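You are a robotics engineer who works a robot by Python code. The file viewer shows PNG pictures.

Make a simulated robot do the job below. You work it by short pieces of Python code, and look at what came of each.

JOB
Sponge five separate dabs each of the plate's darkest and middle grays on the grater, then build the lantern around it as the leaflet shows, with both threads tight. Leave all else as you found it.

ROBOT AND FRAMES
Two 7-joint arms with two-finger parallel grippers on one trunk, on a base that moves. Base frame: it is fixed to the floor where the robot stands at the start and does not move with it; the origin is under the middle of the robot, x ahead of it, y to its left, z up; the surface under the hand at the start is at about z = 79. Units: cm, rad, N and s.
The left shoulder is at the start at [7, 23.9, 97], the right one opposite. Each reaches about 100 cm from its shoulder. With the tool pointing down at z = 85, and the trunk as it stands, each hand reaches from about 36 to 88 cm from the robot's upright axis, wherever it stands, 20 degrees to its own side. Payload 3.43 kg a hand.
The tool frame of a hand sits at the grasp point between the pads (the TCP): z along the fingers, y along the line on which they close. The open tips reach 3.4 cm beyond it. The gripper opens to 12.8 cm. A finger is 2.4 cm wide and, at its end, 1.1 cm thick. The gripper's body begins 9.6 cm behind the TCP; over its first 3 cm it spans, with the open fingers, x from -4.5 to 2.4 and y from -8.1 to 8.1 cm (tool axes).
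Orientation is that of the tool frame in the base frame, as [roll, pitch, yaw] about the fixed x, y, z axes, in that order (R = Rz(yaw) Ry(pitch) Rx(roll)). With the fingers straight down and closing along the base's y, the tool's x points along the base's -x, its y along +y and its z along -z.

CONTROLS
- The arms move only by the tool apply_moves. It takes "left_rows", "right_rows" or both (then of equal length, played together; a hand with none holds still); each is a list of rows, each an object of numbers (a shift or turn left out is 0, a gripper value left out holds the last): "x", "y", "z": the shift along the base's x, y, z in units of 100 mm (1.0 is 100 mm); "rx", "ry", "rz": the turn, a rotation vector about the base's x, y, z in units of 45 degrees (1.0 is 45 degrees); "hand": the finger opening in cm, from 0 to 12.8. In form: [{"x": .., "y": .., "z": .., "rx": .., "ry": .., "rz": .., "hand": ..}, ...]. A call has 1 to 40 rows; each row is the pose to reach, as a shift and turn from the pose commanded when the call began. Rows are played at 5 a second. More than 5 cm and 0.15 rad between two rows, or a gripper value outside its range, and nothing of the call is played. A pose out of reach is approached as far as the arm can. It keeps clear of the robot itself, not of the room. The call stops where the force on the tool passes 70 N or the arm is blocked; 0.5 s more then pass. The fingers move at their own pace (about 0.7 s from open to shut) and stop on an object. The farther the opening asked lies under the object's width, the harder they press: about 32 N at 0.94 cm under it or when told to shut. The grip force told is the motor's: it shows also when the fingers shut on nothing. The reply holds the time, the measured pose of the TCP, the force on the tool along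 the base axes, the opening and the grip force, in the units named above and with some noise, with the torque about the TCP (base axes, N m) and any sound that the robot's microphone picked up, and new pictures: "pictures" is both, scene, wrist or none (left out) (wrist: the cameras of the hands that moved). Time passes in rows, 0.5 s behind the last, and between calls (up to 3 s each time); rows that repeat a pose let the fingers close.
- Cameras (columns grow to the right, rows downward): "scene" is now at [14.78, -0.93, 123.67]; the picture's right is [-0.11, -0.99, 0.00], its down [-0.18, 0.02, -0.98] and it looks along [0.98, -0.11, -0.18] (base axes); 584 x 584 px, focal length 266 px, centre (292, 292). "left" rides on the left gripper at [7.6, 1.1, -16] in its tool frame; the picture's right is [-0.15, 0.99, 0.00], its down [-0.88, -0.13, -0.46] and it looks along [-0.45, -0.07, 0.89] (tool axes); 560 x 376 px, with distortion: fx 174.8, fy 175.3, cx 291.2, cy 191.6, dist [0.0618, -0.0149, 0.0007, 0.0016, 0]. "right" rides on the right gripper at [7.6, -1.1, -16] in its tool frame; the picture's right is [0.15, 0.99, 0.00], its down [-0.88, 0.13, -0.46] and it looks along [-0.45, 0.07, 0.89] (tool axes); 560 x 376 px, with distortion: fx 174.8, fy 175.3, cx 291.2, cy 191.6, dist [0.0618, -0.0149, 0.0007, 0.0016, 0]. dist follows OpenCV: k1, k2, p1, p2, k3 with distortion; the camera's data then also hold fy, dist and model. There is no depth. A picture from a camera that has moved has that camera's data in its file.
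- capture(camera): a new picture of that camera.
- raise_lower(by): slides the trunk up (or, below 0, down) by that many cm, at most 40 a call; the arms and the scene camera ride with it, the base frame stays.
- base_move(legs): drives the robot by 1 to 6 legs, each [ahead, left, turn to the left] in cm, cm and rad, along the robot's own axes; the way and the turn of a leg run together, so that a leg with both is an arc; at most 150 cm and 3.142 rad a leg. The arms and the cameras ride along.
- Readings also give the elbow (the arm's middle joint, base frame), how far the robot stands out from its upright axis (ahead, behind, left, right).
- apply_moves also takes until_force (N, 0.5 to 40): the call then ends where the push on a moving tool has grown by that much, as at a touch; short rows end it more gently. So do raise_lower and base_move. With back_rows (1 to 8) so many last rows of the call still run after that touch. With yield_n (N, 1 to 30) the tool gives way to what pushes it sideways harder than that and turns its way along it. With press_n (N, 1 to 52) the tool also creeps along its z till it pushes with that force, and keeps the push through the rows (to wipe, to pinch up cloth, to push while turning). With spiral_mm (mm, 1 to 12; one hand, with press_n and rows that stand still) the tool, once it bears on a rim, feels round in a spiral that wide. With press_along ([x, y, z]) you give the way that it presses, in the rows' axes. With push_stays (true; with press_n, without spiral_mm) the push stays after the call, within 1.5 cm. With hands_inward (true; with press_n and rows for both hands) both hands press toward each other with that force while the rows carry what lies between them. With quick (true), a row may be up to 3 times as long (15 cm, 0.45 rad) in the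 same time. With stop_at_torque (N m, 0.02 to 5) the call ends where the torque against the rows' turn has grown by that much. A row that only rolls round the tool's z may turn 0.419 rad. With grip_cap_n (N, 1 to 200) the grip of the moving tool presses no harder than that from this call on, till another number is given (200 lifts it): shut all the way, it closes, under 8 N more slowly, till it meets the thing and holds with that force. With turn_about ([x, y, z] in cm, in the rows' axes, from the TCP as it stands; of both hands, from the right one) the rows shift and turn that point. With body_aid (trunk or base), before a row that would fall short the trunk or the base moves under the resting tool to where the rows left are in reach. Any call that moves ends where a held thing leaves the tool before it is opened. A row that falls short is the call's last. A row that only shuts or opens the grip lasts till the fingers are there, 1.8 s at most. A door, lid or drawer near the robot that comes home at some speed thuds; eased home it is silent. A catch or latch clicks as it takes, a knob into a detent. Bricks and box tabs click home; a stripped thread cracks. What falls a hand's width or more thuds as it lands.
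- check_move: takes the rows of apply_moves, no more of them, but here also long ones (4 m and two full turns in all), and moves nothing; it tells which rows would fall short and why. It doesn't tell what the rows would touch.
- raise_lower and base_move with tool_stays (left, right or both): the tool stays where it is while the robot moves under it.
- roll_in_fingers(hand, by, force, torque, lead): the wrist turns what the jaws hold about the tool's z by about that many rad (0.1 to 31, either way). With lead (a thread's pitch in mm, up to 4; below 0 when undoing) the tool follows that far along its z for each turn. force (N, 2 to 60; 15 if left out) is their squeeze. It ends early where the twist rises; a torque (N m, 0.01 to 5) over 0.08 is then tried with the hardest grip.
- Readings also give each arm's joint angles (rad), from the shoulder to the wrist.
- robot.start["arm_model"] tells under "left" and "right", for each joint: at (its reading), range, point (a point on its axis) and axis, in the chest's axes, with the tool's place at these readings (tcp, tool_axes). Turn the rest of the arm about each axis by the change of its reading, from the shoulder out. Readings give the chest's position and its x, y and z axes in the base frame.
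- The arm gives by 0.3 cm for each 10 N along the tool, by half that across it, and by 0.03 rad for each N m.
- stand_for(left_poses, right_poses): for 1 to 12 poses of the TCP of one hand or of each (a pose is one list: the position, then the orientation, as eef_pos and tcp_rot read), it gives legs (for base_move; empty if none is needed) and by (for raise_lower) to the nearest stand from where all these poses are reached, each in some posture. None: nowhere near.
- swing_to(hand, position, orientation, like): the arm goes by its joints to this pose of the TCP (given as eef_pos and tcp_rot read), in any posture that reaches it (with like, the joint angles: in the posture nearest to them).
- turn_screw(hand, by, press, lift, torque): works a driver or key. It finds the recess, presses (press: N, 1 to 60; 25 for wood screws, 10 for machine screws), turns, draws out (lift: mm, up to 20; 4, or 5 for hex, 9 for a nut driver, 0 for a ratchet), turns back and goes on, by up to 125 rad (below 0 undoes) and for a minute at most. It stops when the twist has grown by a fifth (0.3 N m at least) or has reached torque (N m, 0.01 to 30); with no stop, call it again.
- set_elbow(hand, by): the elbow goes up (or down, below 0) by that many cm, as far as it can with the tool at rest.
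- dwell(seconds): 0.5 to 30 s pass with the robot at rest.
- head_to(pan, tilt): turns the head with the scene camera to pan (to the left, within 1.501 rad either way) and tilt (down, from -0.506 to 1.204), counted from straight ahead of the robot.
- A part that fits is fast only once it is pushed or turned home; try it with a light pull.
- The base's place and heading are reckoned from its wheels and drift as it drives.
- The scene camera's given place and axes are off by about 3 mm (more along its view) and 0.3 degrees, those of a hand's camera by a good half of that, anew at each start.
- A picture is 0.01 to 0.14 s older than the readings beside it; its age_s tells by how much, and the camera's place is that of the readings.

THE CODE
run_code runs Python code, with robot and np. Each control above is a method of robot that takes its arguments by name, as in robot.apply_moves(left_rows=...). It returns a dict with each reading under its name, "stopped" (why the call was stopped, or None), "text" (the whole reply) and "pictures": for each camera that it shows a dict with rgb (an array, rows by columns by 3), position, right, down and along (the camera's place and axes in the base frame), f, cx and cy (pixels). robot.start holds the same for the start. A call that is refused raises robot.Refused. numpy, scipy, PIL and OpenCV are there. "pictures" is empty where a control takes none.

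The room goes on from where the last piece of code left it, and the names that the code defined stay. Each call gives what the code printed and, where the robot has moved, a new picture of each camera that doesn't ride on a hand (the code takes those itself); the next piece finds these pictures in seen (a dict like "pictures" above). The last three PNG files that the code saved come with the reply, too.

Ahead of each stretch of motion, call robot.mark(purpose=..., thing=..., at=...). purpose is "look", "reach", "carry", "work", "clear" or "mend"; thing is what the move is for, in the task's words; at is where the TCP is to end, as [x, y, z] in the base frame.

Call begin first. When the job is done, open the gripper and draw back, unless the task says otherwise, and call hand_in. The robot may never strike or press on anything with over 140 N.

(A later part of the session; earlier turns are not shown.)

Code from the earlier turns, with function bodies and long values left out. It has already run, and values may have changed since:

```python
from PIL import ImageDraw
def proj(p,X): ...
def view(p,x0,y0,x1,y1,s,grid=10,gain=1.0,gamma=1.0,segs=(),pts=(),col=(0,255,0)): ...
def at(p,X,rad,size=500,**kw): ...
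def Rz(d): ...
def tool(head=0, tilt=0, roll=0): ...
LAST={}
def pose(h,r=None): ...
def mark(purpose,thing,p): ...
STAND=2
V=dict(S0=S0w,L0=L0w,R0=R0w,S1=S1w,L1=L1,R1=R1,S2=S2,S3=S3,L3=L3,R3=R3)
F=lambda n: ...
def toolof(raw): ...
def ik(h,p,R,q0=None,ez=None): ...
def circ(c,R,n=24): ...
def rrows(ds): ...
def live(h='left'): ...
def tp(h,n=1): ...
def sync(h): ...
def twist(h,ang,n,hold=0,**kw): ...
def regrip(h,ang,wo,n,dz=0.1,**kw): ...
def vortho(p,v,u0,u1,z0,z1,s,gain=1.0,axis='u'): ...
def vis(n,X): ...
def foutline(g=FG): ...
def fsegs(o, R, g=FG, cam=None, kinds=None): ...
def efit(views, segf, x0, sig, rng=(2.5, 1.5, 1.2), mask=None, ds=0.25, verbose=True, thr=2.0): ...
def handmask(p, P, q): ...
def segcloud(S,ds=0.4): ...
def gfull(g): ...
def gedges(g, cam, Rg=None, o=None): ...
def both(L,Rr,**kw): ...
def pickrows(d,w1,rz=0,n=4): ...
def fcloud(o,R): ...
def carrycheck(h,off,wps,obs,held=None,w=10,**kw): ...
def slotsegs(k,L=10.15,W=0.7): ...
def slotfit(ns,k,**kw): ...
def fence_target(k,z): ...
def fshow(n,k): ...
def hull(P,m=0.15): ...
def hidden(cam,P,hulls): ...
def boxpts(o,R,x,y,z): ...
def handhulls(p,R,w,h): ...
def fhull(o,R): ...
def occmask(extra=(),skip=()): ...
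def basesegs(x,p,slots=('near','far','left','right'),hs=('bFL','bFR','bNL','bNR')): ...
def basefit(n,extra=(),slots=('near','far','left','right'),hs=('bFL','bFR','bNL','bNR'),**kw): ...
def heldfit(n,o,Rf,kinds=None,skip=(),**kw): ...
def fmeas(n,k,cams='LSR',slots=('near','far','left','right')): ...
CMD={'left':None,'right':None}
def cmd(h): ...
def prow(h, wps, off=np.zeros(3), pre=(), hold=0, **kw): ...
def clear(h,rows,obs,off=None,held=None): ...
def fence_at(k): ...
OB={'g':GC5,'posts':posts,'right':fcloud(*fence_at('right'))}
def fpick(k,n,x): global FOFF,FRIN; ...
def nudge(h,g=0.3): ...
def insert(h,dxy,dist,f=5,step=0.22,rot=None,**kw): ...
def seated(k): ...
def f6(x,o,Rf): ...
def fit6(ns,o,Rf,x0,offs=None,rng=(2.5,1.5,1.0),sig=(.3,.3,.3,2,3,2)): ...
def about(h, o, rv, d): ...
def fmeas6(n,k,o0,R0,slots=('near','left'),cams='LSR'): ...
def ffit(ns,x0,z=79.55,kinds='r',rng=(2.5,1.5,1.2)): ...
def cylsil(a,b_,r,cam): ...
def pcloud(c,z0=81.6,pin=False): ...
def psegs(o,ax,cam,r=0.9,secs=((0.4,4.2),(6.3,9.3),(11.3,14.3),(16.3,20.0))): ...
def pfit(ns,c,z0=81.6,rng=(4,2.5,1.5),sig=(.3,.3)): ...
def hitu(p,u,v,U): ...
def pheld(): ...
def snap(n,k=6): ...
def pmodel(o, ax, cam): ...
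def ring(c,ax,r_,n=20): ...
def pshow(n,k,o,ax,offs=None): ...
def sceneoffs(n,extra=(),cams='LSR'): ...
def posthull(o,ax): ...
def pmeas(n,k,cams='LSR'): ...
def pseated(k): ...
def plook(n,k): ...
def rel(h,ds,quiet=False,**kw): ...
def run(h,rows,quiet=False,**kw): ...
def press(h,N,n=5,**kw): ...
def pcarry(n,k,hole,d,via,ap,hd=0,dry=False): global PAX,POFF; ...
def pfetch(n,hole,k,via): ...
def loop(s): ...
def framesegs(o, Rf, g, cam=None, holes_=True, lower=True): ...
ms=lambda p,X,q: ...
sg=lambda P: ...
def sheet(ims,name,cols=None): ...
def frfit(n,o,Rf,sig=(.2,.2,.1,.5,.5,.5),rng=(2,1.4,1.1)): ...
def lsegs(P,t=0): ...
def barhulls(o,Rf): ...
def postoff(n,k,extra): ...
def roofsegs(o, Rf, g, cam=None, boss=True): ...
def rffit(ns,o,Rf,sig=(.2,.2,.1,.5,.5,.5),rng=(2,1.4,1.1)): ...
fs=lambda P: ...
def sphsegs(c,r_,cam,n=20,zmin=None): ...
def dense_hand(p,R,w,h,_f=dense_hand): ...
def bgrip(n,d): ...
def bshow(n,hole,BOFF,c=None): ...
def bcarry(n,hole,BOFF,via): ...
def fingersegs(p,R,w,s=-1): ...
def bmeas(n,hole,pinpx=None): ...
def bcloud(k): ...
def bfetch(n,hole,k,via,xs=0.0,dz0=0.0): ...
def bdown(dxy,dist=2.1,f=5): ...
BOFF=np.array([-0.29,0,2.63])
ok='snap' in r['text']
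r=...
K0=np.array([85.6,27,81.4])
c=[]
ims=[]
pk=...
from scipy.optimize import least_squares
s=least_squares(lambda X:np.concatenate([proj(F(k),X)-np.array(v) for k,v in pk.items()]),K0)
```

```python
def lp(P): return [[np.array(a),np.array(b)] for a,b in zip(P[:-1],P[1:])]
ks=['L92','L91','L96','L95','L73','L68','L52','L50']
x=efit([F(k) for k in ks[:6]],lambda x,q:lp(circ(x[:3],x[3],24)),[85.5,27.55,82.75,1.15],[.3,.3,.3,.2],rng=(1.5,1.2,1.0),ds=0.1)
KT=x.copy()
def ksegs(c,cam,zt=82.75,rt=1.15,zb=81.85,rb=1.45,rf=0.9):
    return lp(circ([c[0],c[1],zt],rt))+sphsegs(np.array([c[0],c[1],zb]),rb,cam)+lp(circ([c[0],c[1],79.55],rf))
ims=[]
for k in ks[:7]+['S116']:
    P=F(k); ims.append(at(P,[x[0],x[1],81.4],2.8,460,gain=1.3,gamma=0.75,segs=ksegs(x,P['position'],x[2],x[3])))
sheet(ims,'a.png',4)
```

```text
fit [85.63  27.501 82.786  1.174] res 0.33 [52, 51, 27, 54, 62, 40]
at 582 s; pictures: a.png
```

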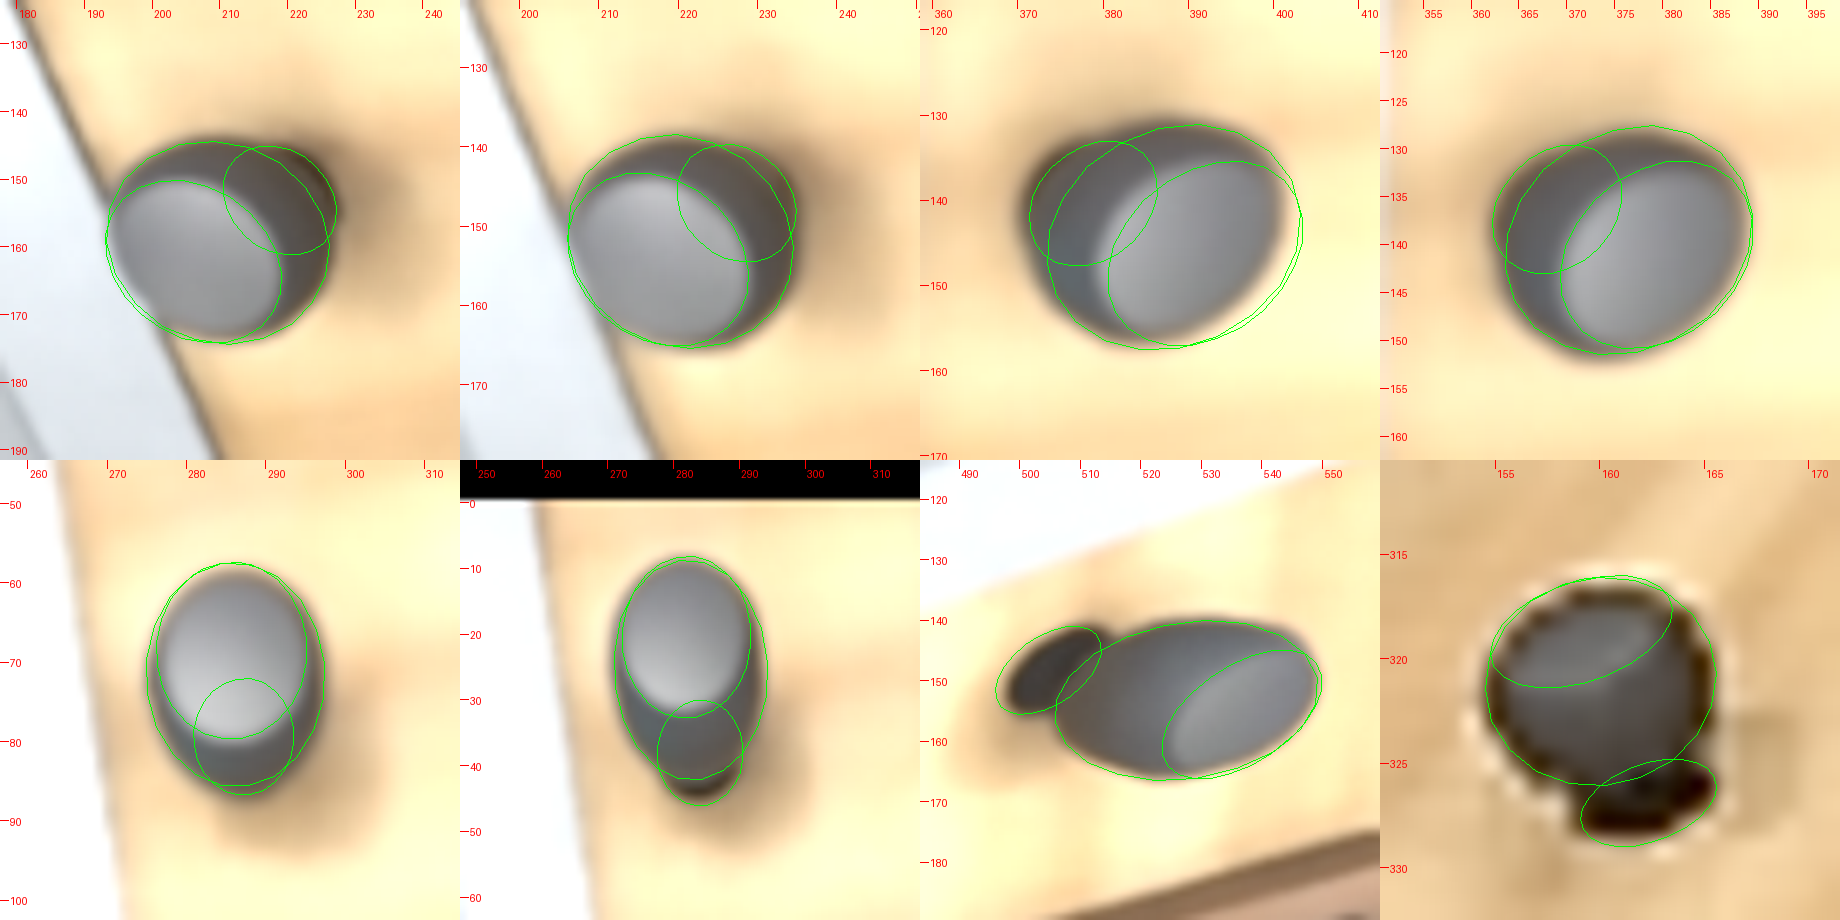

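```python
KP=np.array([85.6,27.5,81.8]); ZK=2.35
print(STAND, LAST['left_joint angles'])
for hd in (-40,-10,0,20):
    print('knob',hd,ik('left',KP+[0,0,ZK],tool(hd,0)))
q0=None
for hd in (-90,-45,0,45,60,75,90):
    s=ik('left',np.array([68.4,-15.9,115.0]),tool(hd,0),q0); q0=s[0]; print('stud',hd,s)
print([ (j['range']) for j in robot.start['arm_model']['left']['joints']] if 'joints' in robot.start['arm_model']['left'] else robot.start['arm_model']['left'].keys())
ims=[]
ST=np.array([68.4,-15.9,109.2])
for k in ['L98','L108','L111','L115','L116','S113','S116','R116']:
    P=F(k); 
    try: im=at(P,ST+[0,0,.5],2.6,460,segs=[circ(ST+[0,0,1.1],.3),circ(ST,.3)]+cylsil(ST,ST+[0,0,1.1],.3,P['position'])+lp([ST+Rz(0.37)@np.array([a,b,0])*1.7 for a,b in [(1,1),(1,-1),(-1,-1),(-1,1),(1,1)]])); ImageDraw.Draw(im).text((200,440),k,fill=(255,255,0)); ims.append(im)
    except Exception as e: print(k,e)
sheet(ims,'a.png',4)
```

```text
2 [1.993, 0.738, -1.468, 2.192, 2.065, -1.429, -0.073]
knob -40 (array([ 1.66,  0.92, -1.84,  1.31,  1.68, -1.4 , -0.33]), array([ 53.,  36., 113.]), array([ 86.,  28., 108.]), np.float64(0.0))
knob -10 (array([ 1.67,  0.92, -1.85,  1.31,  1.68, -1.39,  0.19]), array([ 53.,  36., 113.]), array([ 86.,  27., 108.]), np.float64(0.0))
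knob 0 (array([ 1.67,  0.92, -1.86,  1.3 ,  1.69, -1.39,  0.37]), array([ 53.,  36., 113.]), array([ 86.,  27., 108.]), np.float64(0.0))
knob 20 (array([ 1.68,  0.92, -1.87,  1.3 ,  1.69, -1.38,  0.72]), array([ 53.,  36., 114.]), array([ 86.,  27., 108.]), np.float64(0.0))
stud -90 (array([ 2.11,  0.36, -1.54,  1.73,  2.11, -1.7 , -0.16]), array([ 60.,  16., 133.]), array([ 68., -16., 139.]), np.float64(0.0))
stud -45 (array([ 2.22,  0.36, -1.69,  1.73,  2.19, -1.59,  0.55]), array([ 58.,  16., 136.]), array([ 68., -16., 139.]), np.float64(0.0))
stud 0 (array([ 2.34,  0.33, -1.86,  1.73,  2.29, -1.48,  1.25]), array([ 55.,  15., 140.]), array([ 68., -16., 139.]), np.float64(0.0))
stud 45 (array([ 2.47,  0.28, -2.05,  1.73,  2.41, -1.36,  1.92]), array([ 52.,  13., 143.]), array([ 68., -16., 139.]), np.float64(0.0))
stud 60 (array([ 2.51,  0.26, -2.11,  1.73,  2.46, -1.32,  2.13]), array([ 51.,  13., 145.]), array([ 68., -16., 139.]), np.float64(0.0))
stud 75 (array([ 2.56,  0.23, -2.18,  1.73,  2.51, -1.28,  2.35]), array([ 50.,  12., 146.]), array([ 68., -16., 139.]), np.float64(0.0))
stud 90 (array([ 2.6 ,  0.2 , -2.24,  1.73,  2.57, -1.25,  2.55]), array([ 49.,  10., 147.]), array([ 68., -16., 139.]), np.float64(0.0))
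dict_keys(['at', 'range', 'point', 'axis', 'slides', 'tcp', 'tool_axes'])
R116 division by zero
at 582 s; pictures: a.png
```

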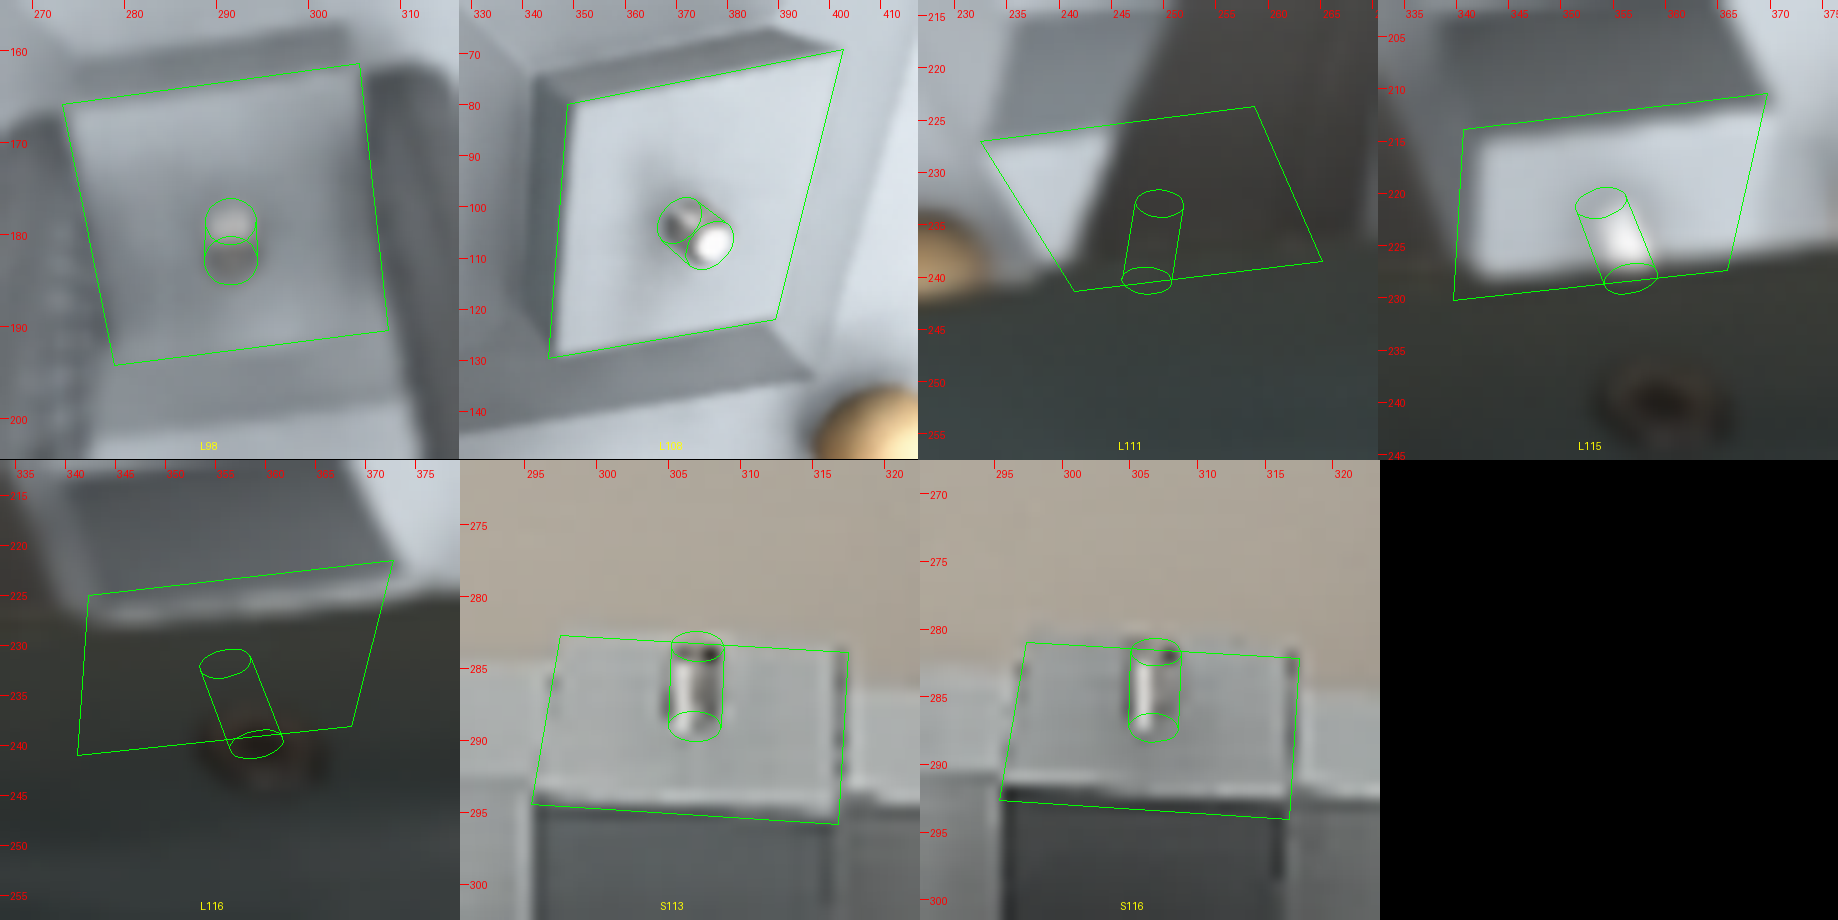

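```python
OB['beadbNL']=bcloud('bNL')
p,R=tp('left'); CMD['left']=(0.5*(p+pose('left')[0]),R); pl,Rl=CMD['left']
RK=tool(-10,0); tf=KP+[0,0,ZK+2.5]
pre=[(0,0,-0.2),(0,0,-0.2,{'hand':3.3}),(0,0,-0.15,{'hand':3.5})]
wps=[(pl+[0,0.6,4.2],Rl,3.7),([66,1,112.5],tool(-76,12),4.2),([82.5,23,96],tool(-22,2),4.6),(tf+[0,0,3],RK,4.6),(tf,RK,4.6)]
rows=prow('left',wps,pre=pre,blend=1.5,hold=1); cl=clear('left',rows[3:],OB); print(len(rows),cl)
assert min(v[0] for j,v in cl.items() if j not in ('beadbNL','bNL','roof'))>1.0 and cl['roof'][0]>0.8 and cl['beadbNL'][0]>0.4
mark('reach','knob',KP+[0,0,ZK])
r=run('left',rows); nudge('left'); snap('117')
p,R=toolof(V['L117']); print(p,CMD['left'][0]); P=F('L117')
x=efit([P],lambda x,q:lp(circ([x[0],x[1],KT[2]],KT[3],24)),KT[:2],[.3,.3],rng=(2,1.2,1.0),ds=0.1)
sheet([at(P,KP,3.2,700,gain=1.3,gamma=.75,segs=ksegs(x,P['position'],KT[2],KT[3])),view(F('S117'),235,255,380,370,6,gain=1.2)],'a.png')
```

```text
23 {'g': [8.0, 1], 'right': [23.4, 1], 'far': [22.0, 1], 'near': [19.5, 1], 'left': [19.1, 1], 'bFR': [16.4, 1], 'bFL': [9.5, 3], 'bNR': [12.9, 1], 'bNL': [2.1, 1], 'frame': [3.0, 1], 'roof': [2.5, 1], 'beadbFR': [15.6, 1], 'beadbNR': [12.2, 1], 'beadbFL': [8.6, 3], 'beadbNL': [1.0, 1]}
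left t 586.6 p [85.38 27.42 86.71] z [-0.005 -0.004 -1.   ] xhead -10.1 F [-0.6 -0.2  0.4]  M [0.03 0.   0.01] w 4.64 g 0.1 elb [ 53.  37. 114.] q [ 1.7   0.93 -1.83  1.33  1.69 -1.45  0.2 ]
[85.517 27.468 86.706] [85.554 27.483 86.667]
fit [85.655 27.494] res 0.13 [55]
at 587 s; pictures: scene, a.png
```

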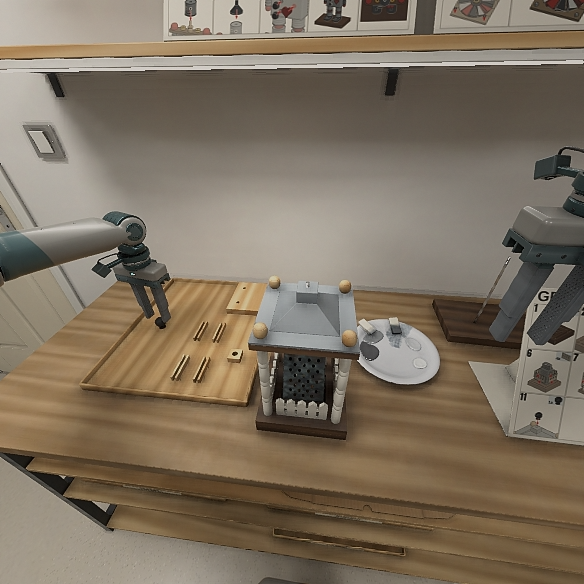

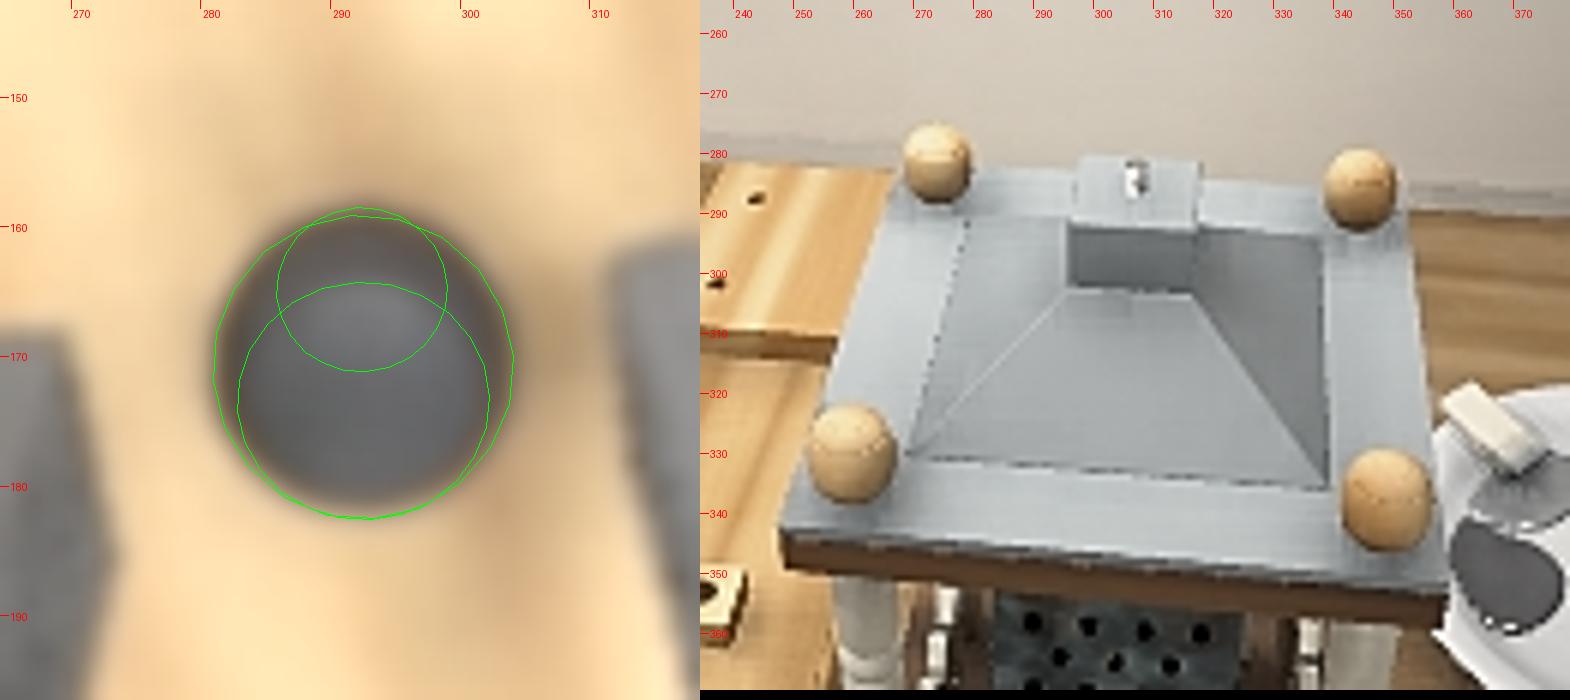

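```python
d=np.array([0.05,0.02,-2.53])
r=rel('left',[(d[0]*.7,d[1]*.7,d[2]*.4),(d[0],d[1],d[2]*.85),(*d,{'hand':3.9}),(*d,{'hand':3.3}),(*d,{'hand':0}),(*d,),(*d,),(*d,)]); nudge('left')
snap('118'); p,R=toolof(V['L118']); P=F('L118'); print(p,CMD['left'][0],r['left_width'])
x=efit([P],lambda x,q:lp(circ([x[0],x[1],KT[2]],KT[3],24)),KT[:2],[.3,.3],rng=(2,1.2,1.0),ds=0.1)
print('top in tool',R.T@(np.r_[x,KT[2]]-p))
sheet([at(P,KP,3.2,700,gain=1.5,gamma=.75,segs=ksegs(x,P['position'],KT[2],KT[3])),at(P,KP,3.2,700,gain=1.5,gamma=.75),at(F('S118'),KP,3.2,500,gain=1.5,gamma=.75)],'a.png')
```

```text
left t 588.8 p [85.65 27.5  84.16] z [ 0.002 -0.001 -1.   ] xhead -10.2 F [-0.2 -0.5  0.1] Fm [ 0.14 -0.08  0.08] M [-0.03 -0.03  0.04] w 2.84 g 32.5 elb [ 53.  37. 113.] q [ 1.66  0.93 -1.82  1.33  1.67 -1.4   0.21]
[85.675 27.532 84.118] [85.621 27.507 84.138] 2.84
fit [85.664 27.529] res 0.29 [58]
top in tool [ 0.011 -0.002  1.332]
at 589 s; pictures: scene, a.png
```

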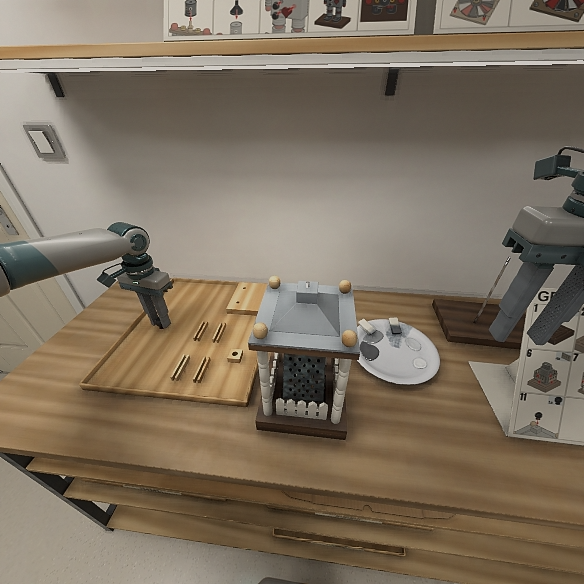

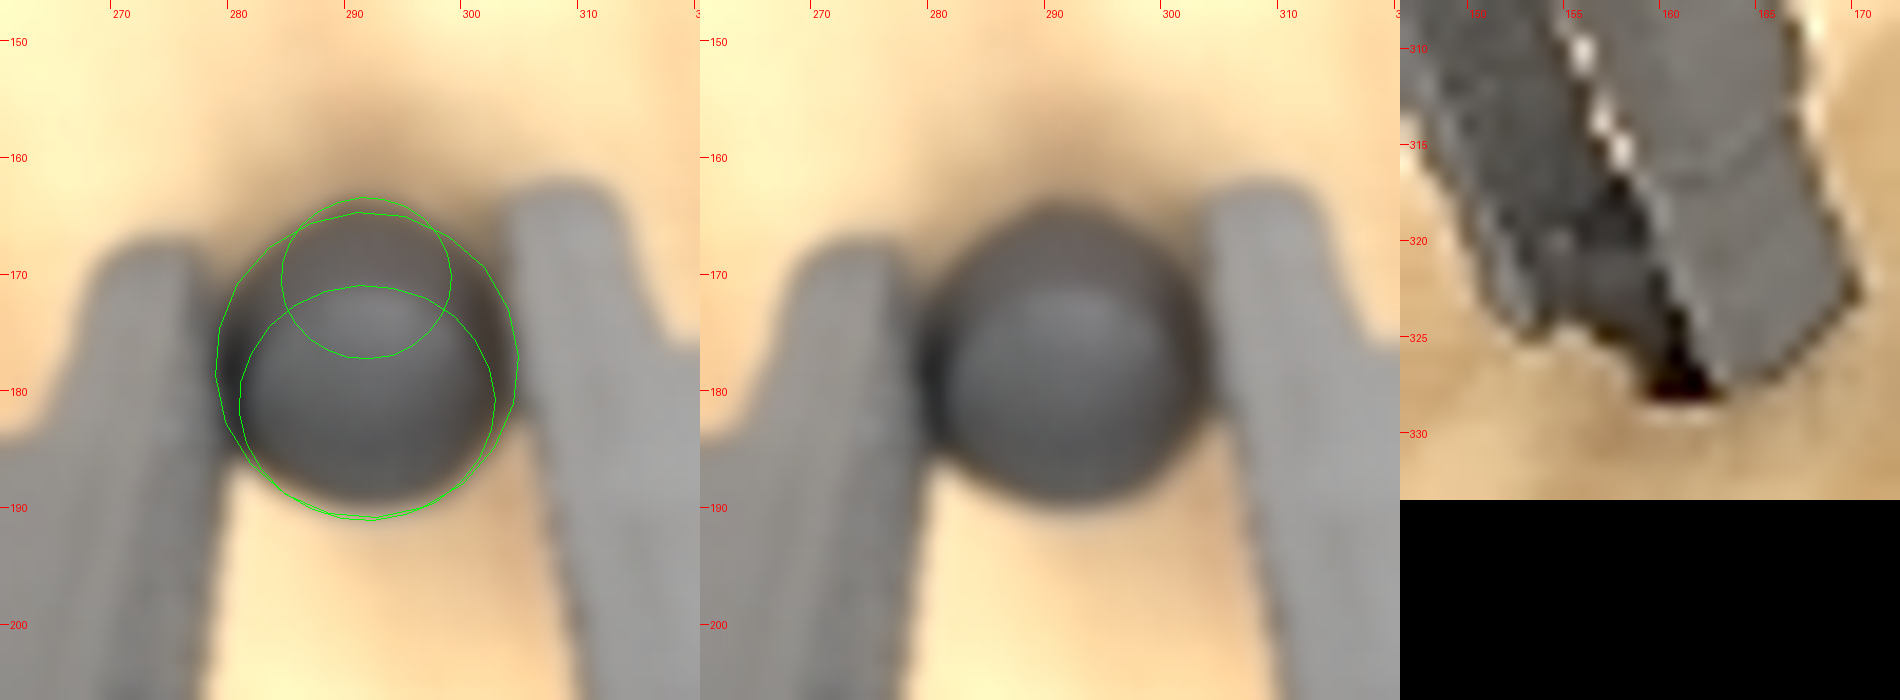

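```python
KOFF=np.array([0.05,0,4.58]); RS=tool(80,0); ST=np.array([68.40,-15.92,109.2])
pl,Rl=cmd('left'); f0=pl+Rl@KOFF; c=ST+[0,0,1.05+0.75]
wps=[(f0+[-0.2,-0.4,5],tool(-5,0)),([74.5,6,106.5],tool(45,0)),(c+[0.8,5,3.0],tool(74,0)),(c+[0,0,2.2],RS),(c,RS)]
held=np.array([[a,b_,c_] for a in(-1,0,1) for b_ in (-1,0,1) for c_ in (2,3.3,4.58)])
rows=prow('left',wps,KOFF,blend=1.3,hold=1); cl=clear('left',rows,OB,held=held); print(len(rows),cl)
print(robot.check_move(left_rows=rows)['text'])
```

```text
22 {'g': [11.4, 21, 10.1, 21], 'right': [24.9, 21, 23.9, 21], 'far': [24.4, 13, 23.8, 21], 'near': [24.7, 21, 23.8, 21], 'left': [23.0, 10, 22.6, 13], 'bFR': [9.4, 21, 9.7, 21], 'bFL': [7.4, 14, 7.3, 15], 'bNR': [9.8, 21, 9.7, 21], 'bNL': [9.3, 21, 9.5, 21], 'frame': [8.1, 14, 7.4, 14], 'roof': [2.2, 21, 0.8, 21], 'beadbFR': [8.3, 21, 8.7, 21], 'beadbNR': [8.7, 21, 8.7, 21], 'beadbFL': [6.2, 15, 6.1, 15], 'beadbNL': [8.2, 21, 8.6, 21]}
every row is in reach
at 589 s; pictures: scene
```

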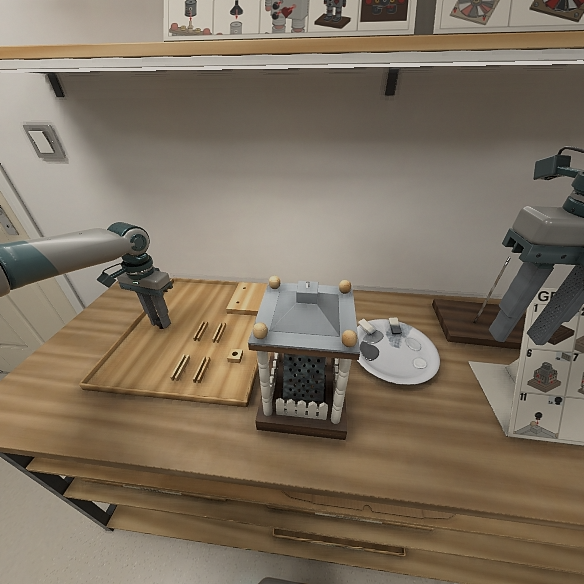

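```python
mark('carry','knob',ST+[0,0,1.05+4.58])
r=run('left',rows); nudge('left'); snap('119')
p,R=toolof(V['L119']); print(p,CMD['left'][0],'foot',(p+R@KOFF).round(2))
def knobsegs(p,R,cam,off=KOFF):
    f=p+R@off
    return lp(circ(f,.85))+lp(circ(f+[0,0,3.23],1.17))+sphsegs(f+[0,0,2.27],1.45,cam)
def studsegs(S,cam): return lp(circ(S+[0,0,1.05],.3,12))+lp(circ(S,.3,12))+cylsil(S,S+[0,0,1.05],.3,cam)+lp([S+Rz(0.37)@np.array([a,b,0])*1.66 for a,b in [(1,1),(1,-1),(-1,-1),(-1,1),(1,1)]])
ims=[]
for s in (1,0):
  for k in ['L119','S119']:
    P=F(k); ims.append(at(P,ST+[0,0,2],3.6,800,gain=1.2,segs=knobsegs(p,R,P['position'])+studsegs(ST,P['position']) if s else []))
sheet(ims,'a.png',2)
sheet([view(F('L119'),150,60,430,300,4,grid=20)],'b.png')
```

```text
left t 593.9 p [ 68.35 -15.84 115.65] z [ 0.001 -0.004 -1.   ] xhead 80.1 F [ 0.3  0.5 -0.5]  M [-0.01  0.    0.03] w 2.84 g 32.4 elb [ 57.  16. 138.] q [ 2.28  0.35 -1.75  1.74  2.23 -1.55  2.71]
[ 68.308 -15.952 115.65 ] [ 68.385 -15.878 115.601] foot [ 68.31 -16.02 111.07]
at 594 s; pictures: scene, a.png, b.png
```

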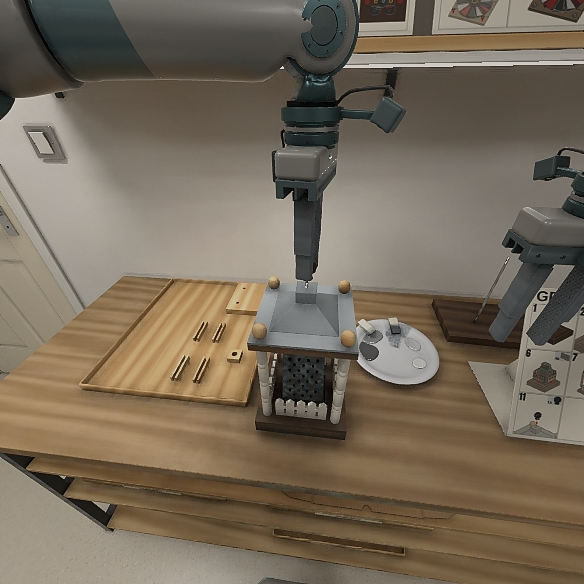

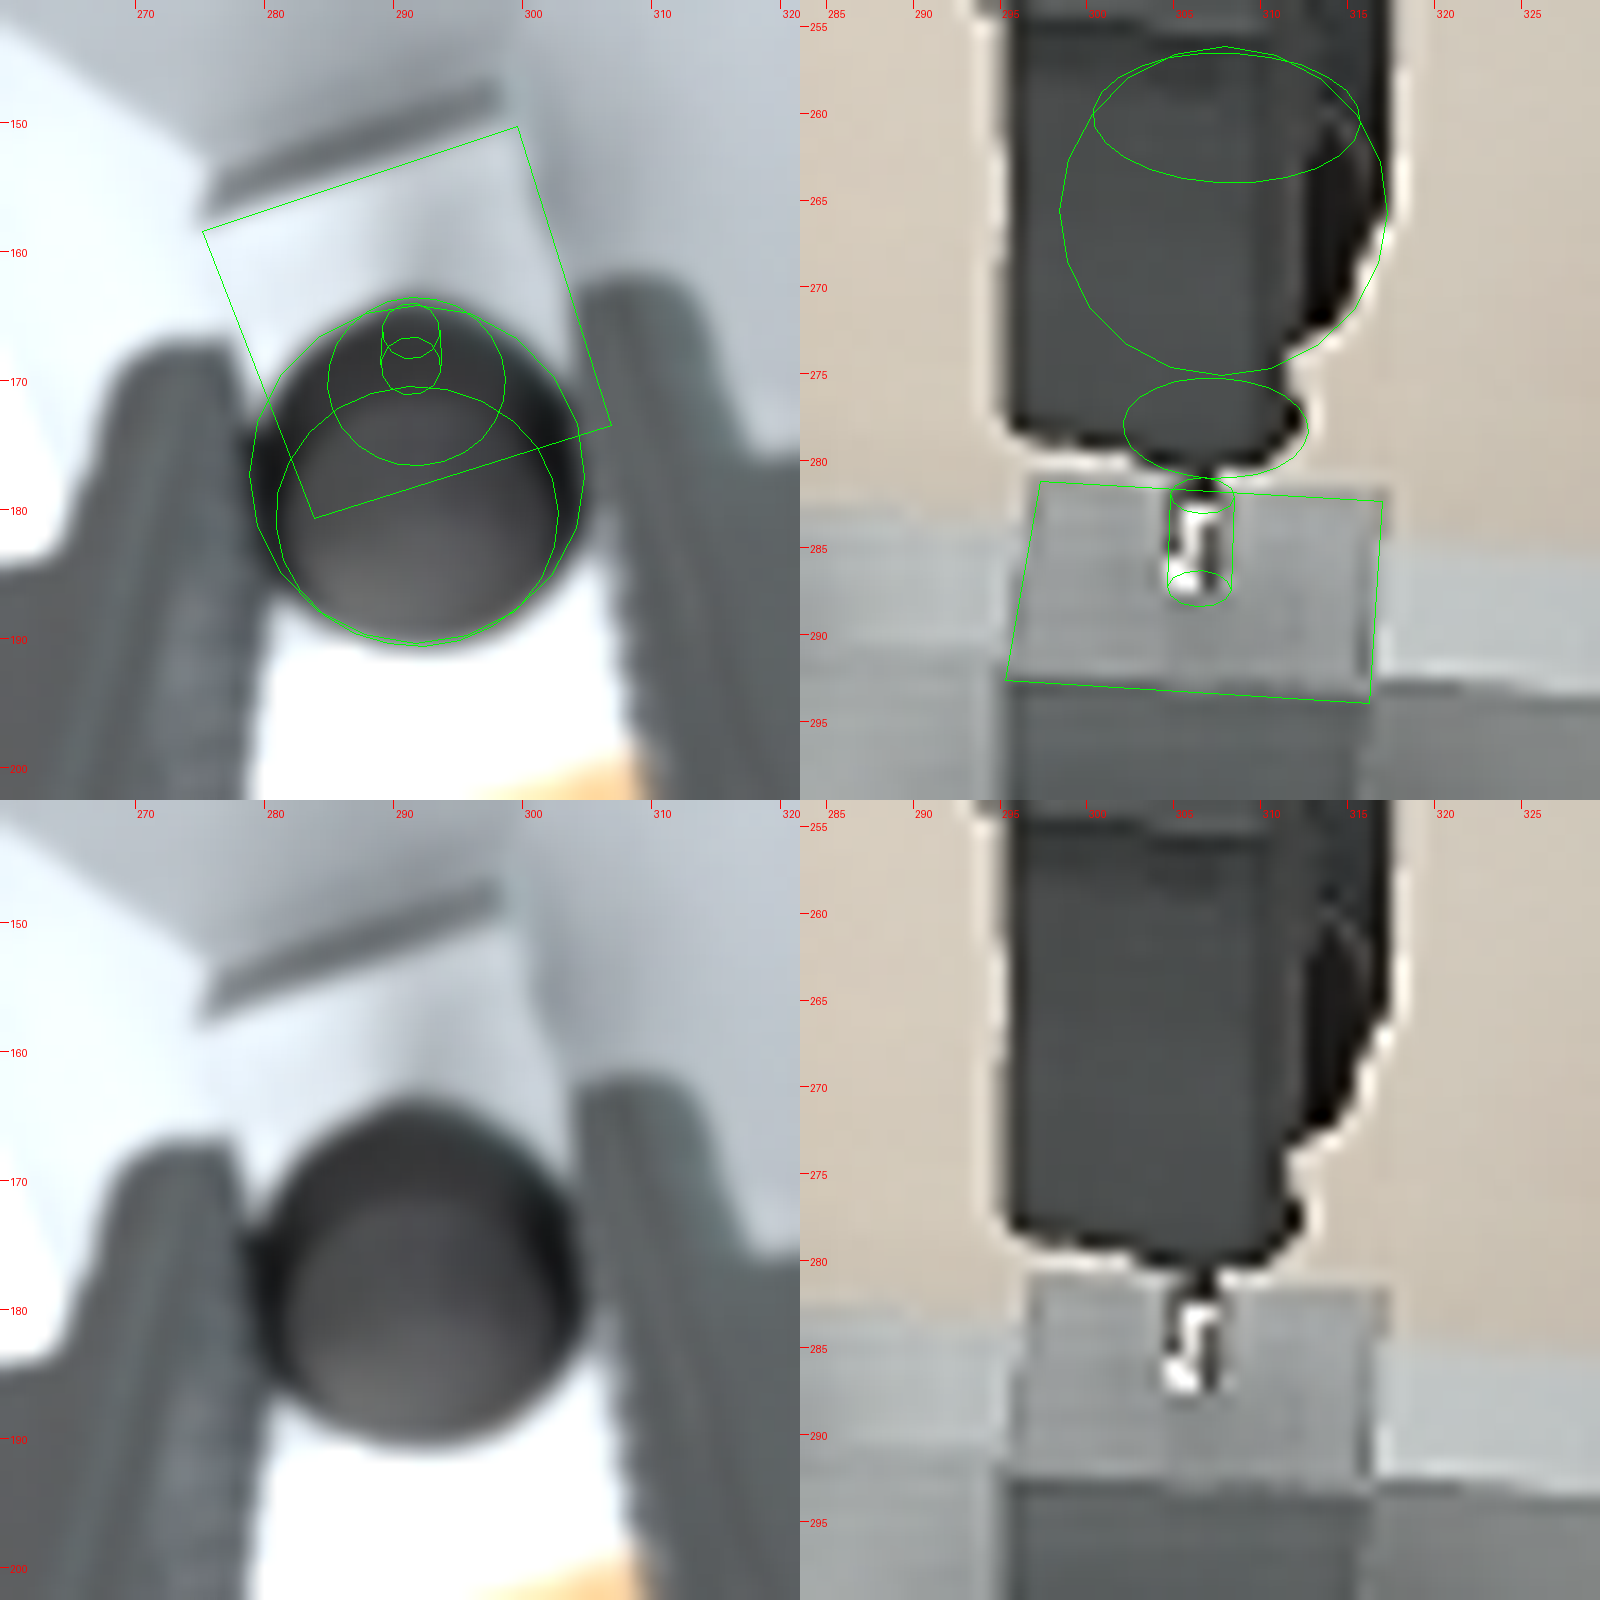

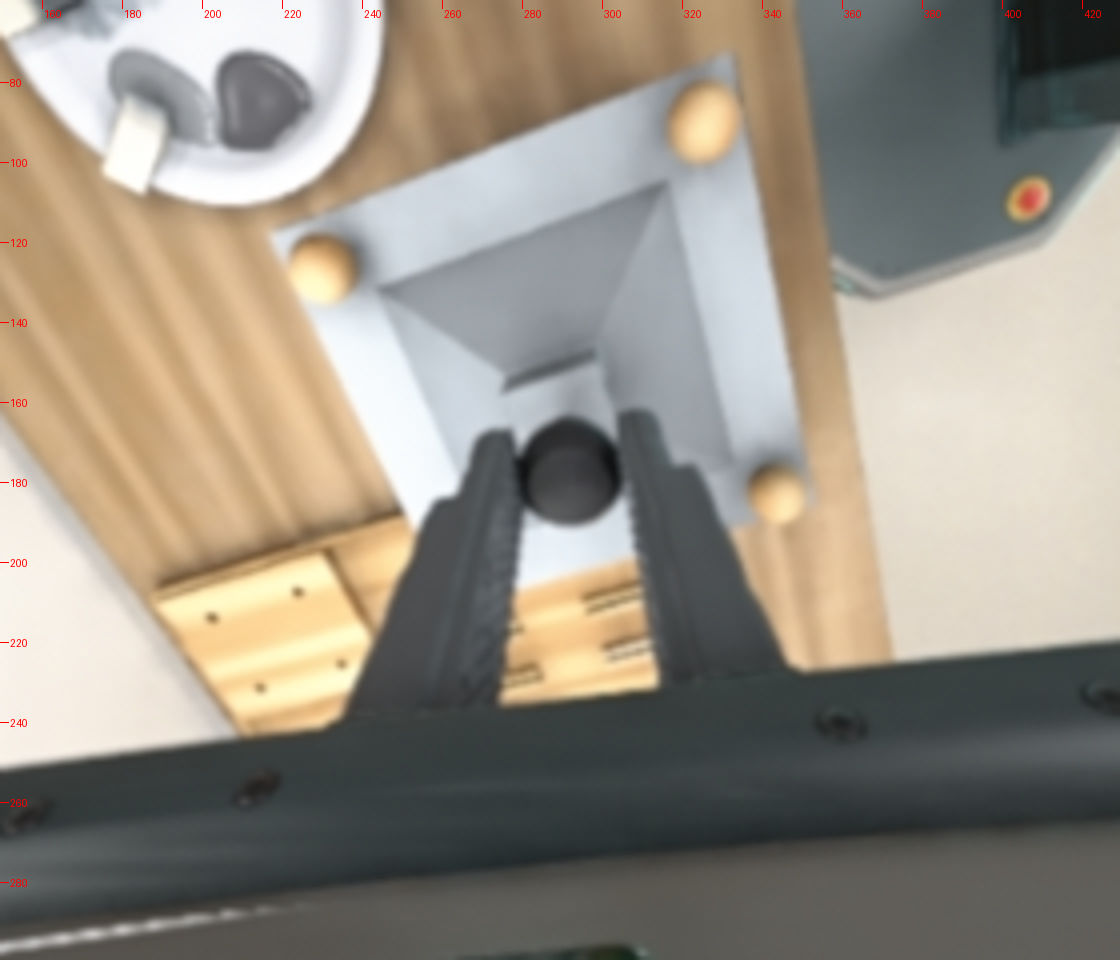

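```python
mark('work','knob',[68.4,-15.9,114.7])
r=insert('left',(0.09,0.03),1.5,f=3,step=0.17)
snap('120'); p,R=toolof(V['L120']); print(p,'foot',(p+R@KOFF).round(2))
ims=[]
for s in (1,0):
  for k in ['L120','S120']:
    P=F(k); ims.append(at(P,ST+[0,0,2],3.6,700,gain=1.2,segs=knobsegs(p,R,P['position'])+studsegs(ST,P['position']) if s else []))
sheet(ims,'a.png',2)
```

```text
left t 596.4 p [ 68.42 -15.77 114.21] z [ 0.001 -0.003 -1.   ] xhead 80.1 F [-0.6  0.   0.9]  M [0.01 0.01 0.  ] w 2.84 g 32.0 elb [ 57.  16. 137.] q [ 2.26  0.36 -1.76  1.76  2.21 -1.53  2.73]
[ 68.496 -15.814 114.214] foot [ 68.49 -15.87 109.63]
at 596 s; pictures: scene, a.png
```

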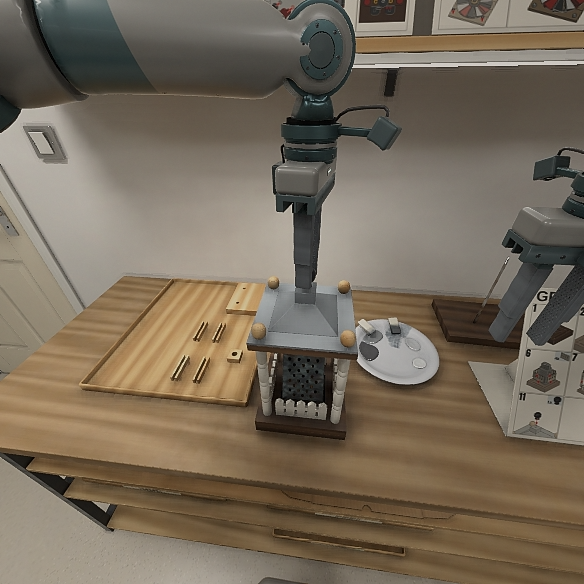

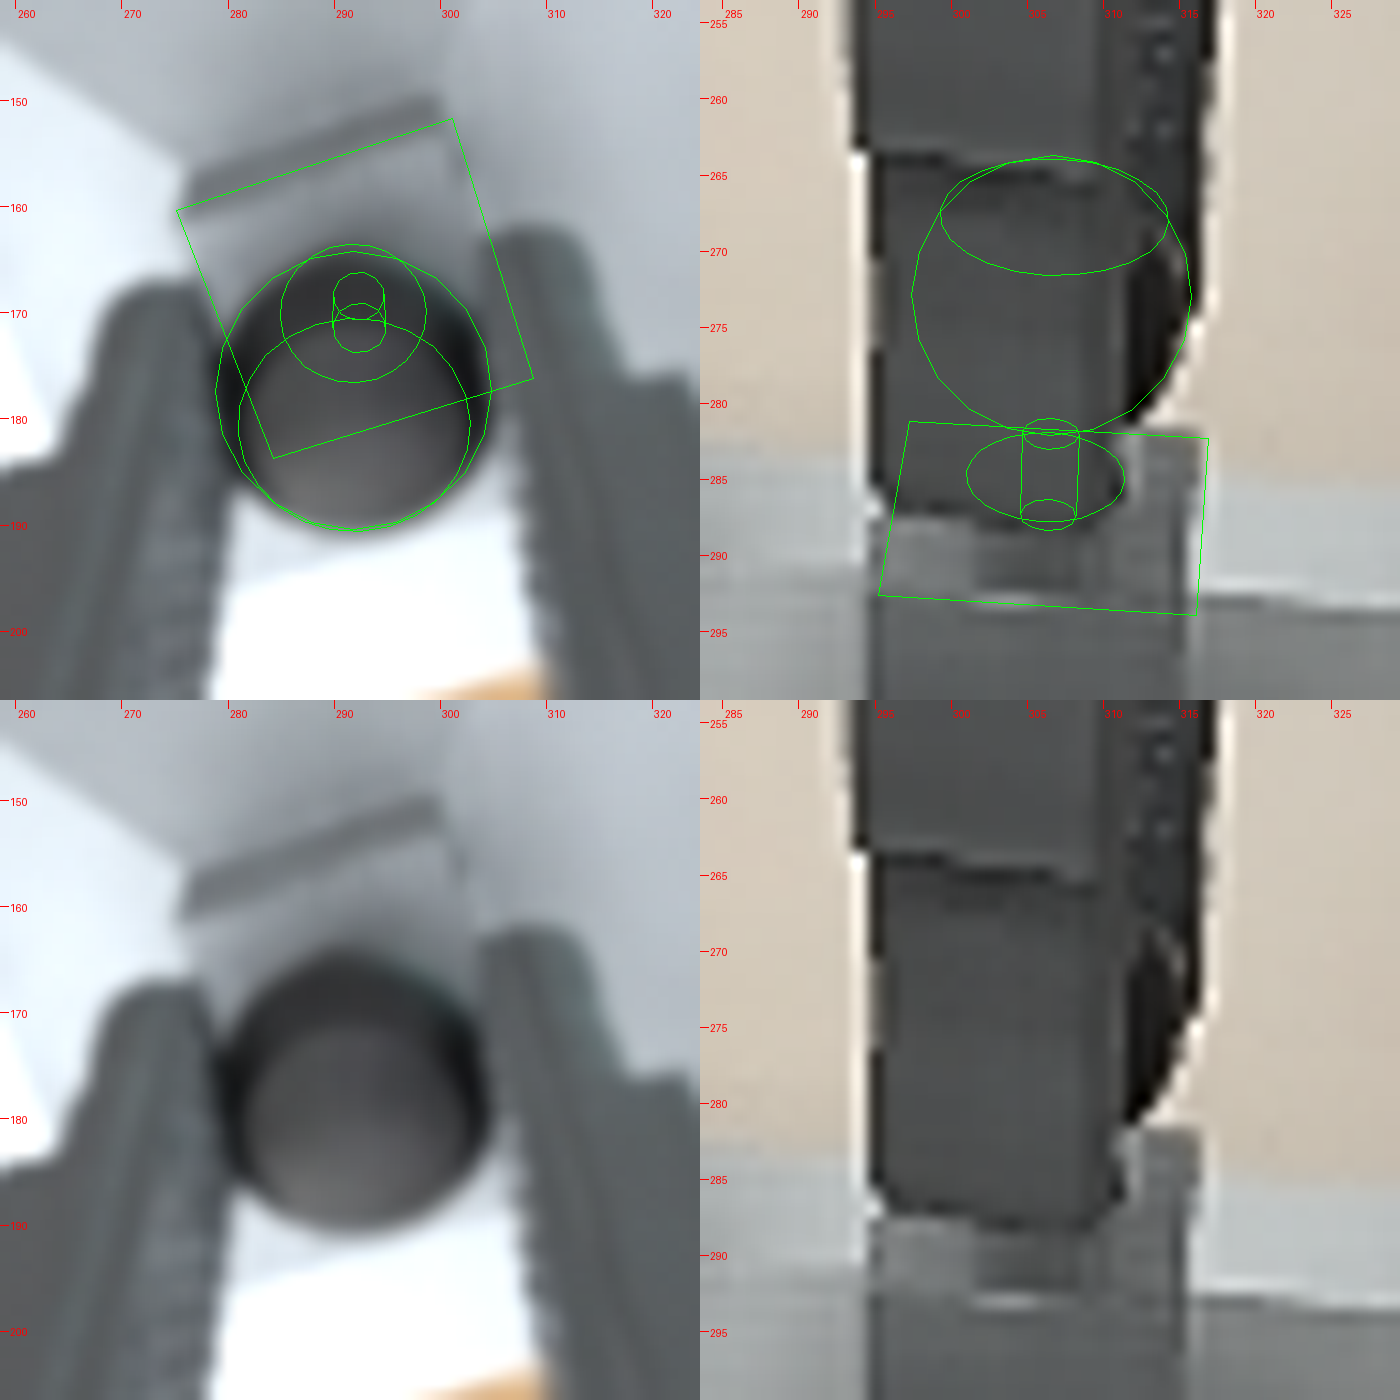

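```python
ang,n=5.3,19
a=np.r_[0.5,np.ones(n-2),0.6]; a=np.cumsum(a)/a.sum()*ang
t=robot.check_move(left_rows=rrows([(0,0,0,{'rot':[0,0,-np.degrees(x)]}) for x in a]))['text']; print(t)
assert 'every row' in t
mark('work','knob',[68.42,-15.87,113.8])
r=twist('left',ang,n,press_n=5,stop_at_torque=0.12)
snap('121'); p,R=toolof(V['L121']); print(p,'foot',(p+R@KOFF).round(2))
ims=[]
for k in ['L121','S121']:
    P=F(k); ims.append(at(P,ST+[0,0,2],3.6,700,gain=1.2,segs=knobsegs(p,R,P['position'])+studsegs(ST,P['position'])))
sheet(ims,'a.png',2)
```

```text
every row is in reach
left t 600.8 p [ 68.33 -15.87 114.02] z [ 0.003  0.    -1.   ] xhead 136.3 F [ 0.4 -0.3  5.4]  M [-0.02 -0.01  0.04] w 2.84 g 31.7 elb [ 66.  14. 122.] q [ 1.79  0.29 -1.11  1.76  1.9  -2.03 -2.31]
   dz [-0.153 -0.035 -0.048] at [ 68.34 -15.85 114.17]
[ 68.343 -15.849 114.167] foot [ 68.39 -15.89 109.59]
at 601 s; pictures: scene, a.png
```

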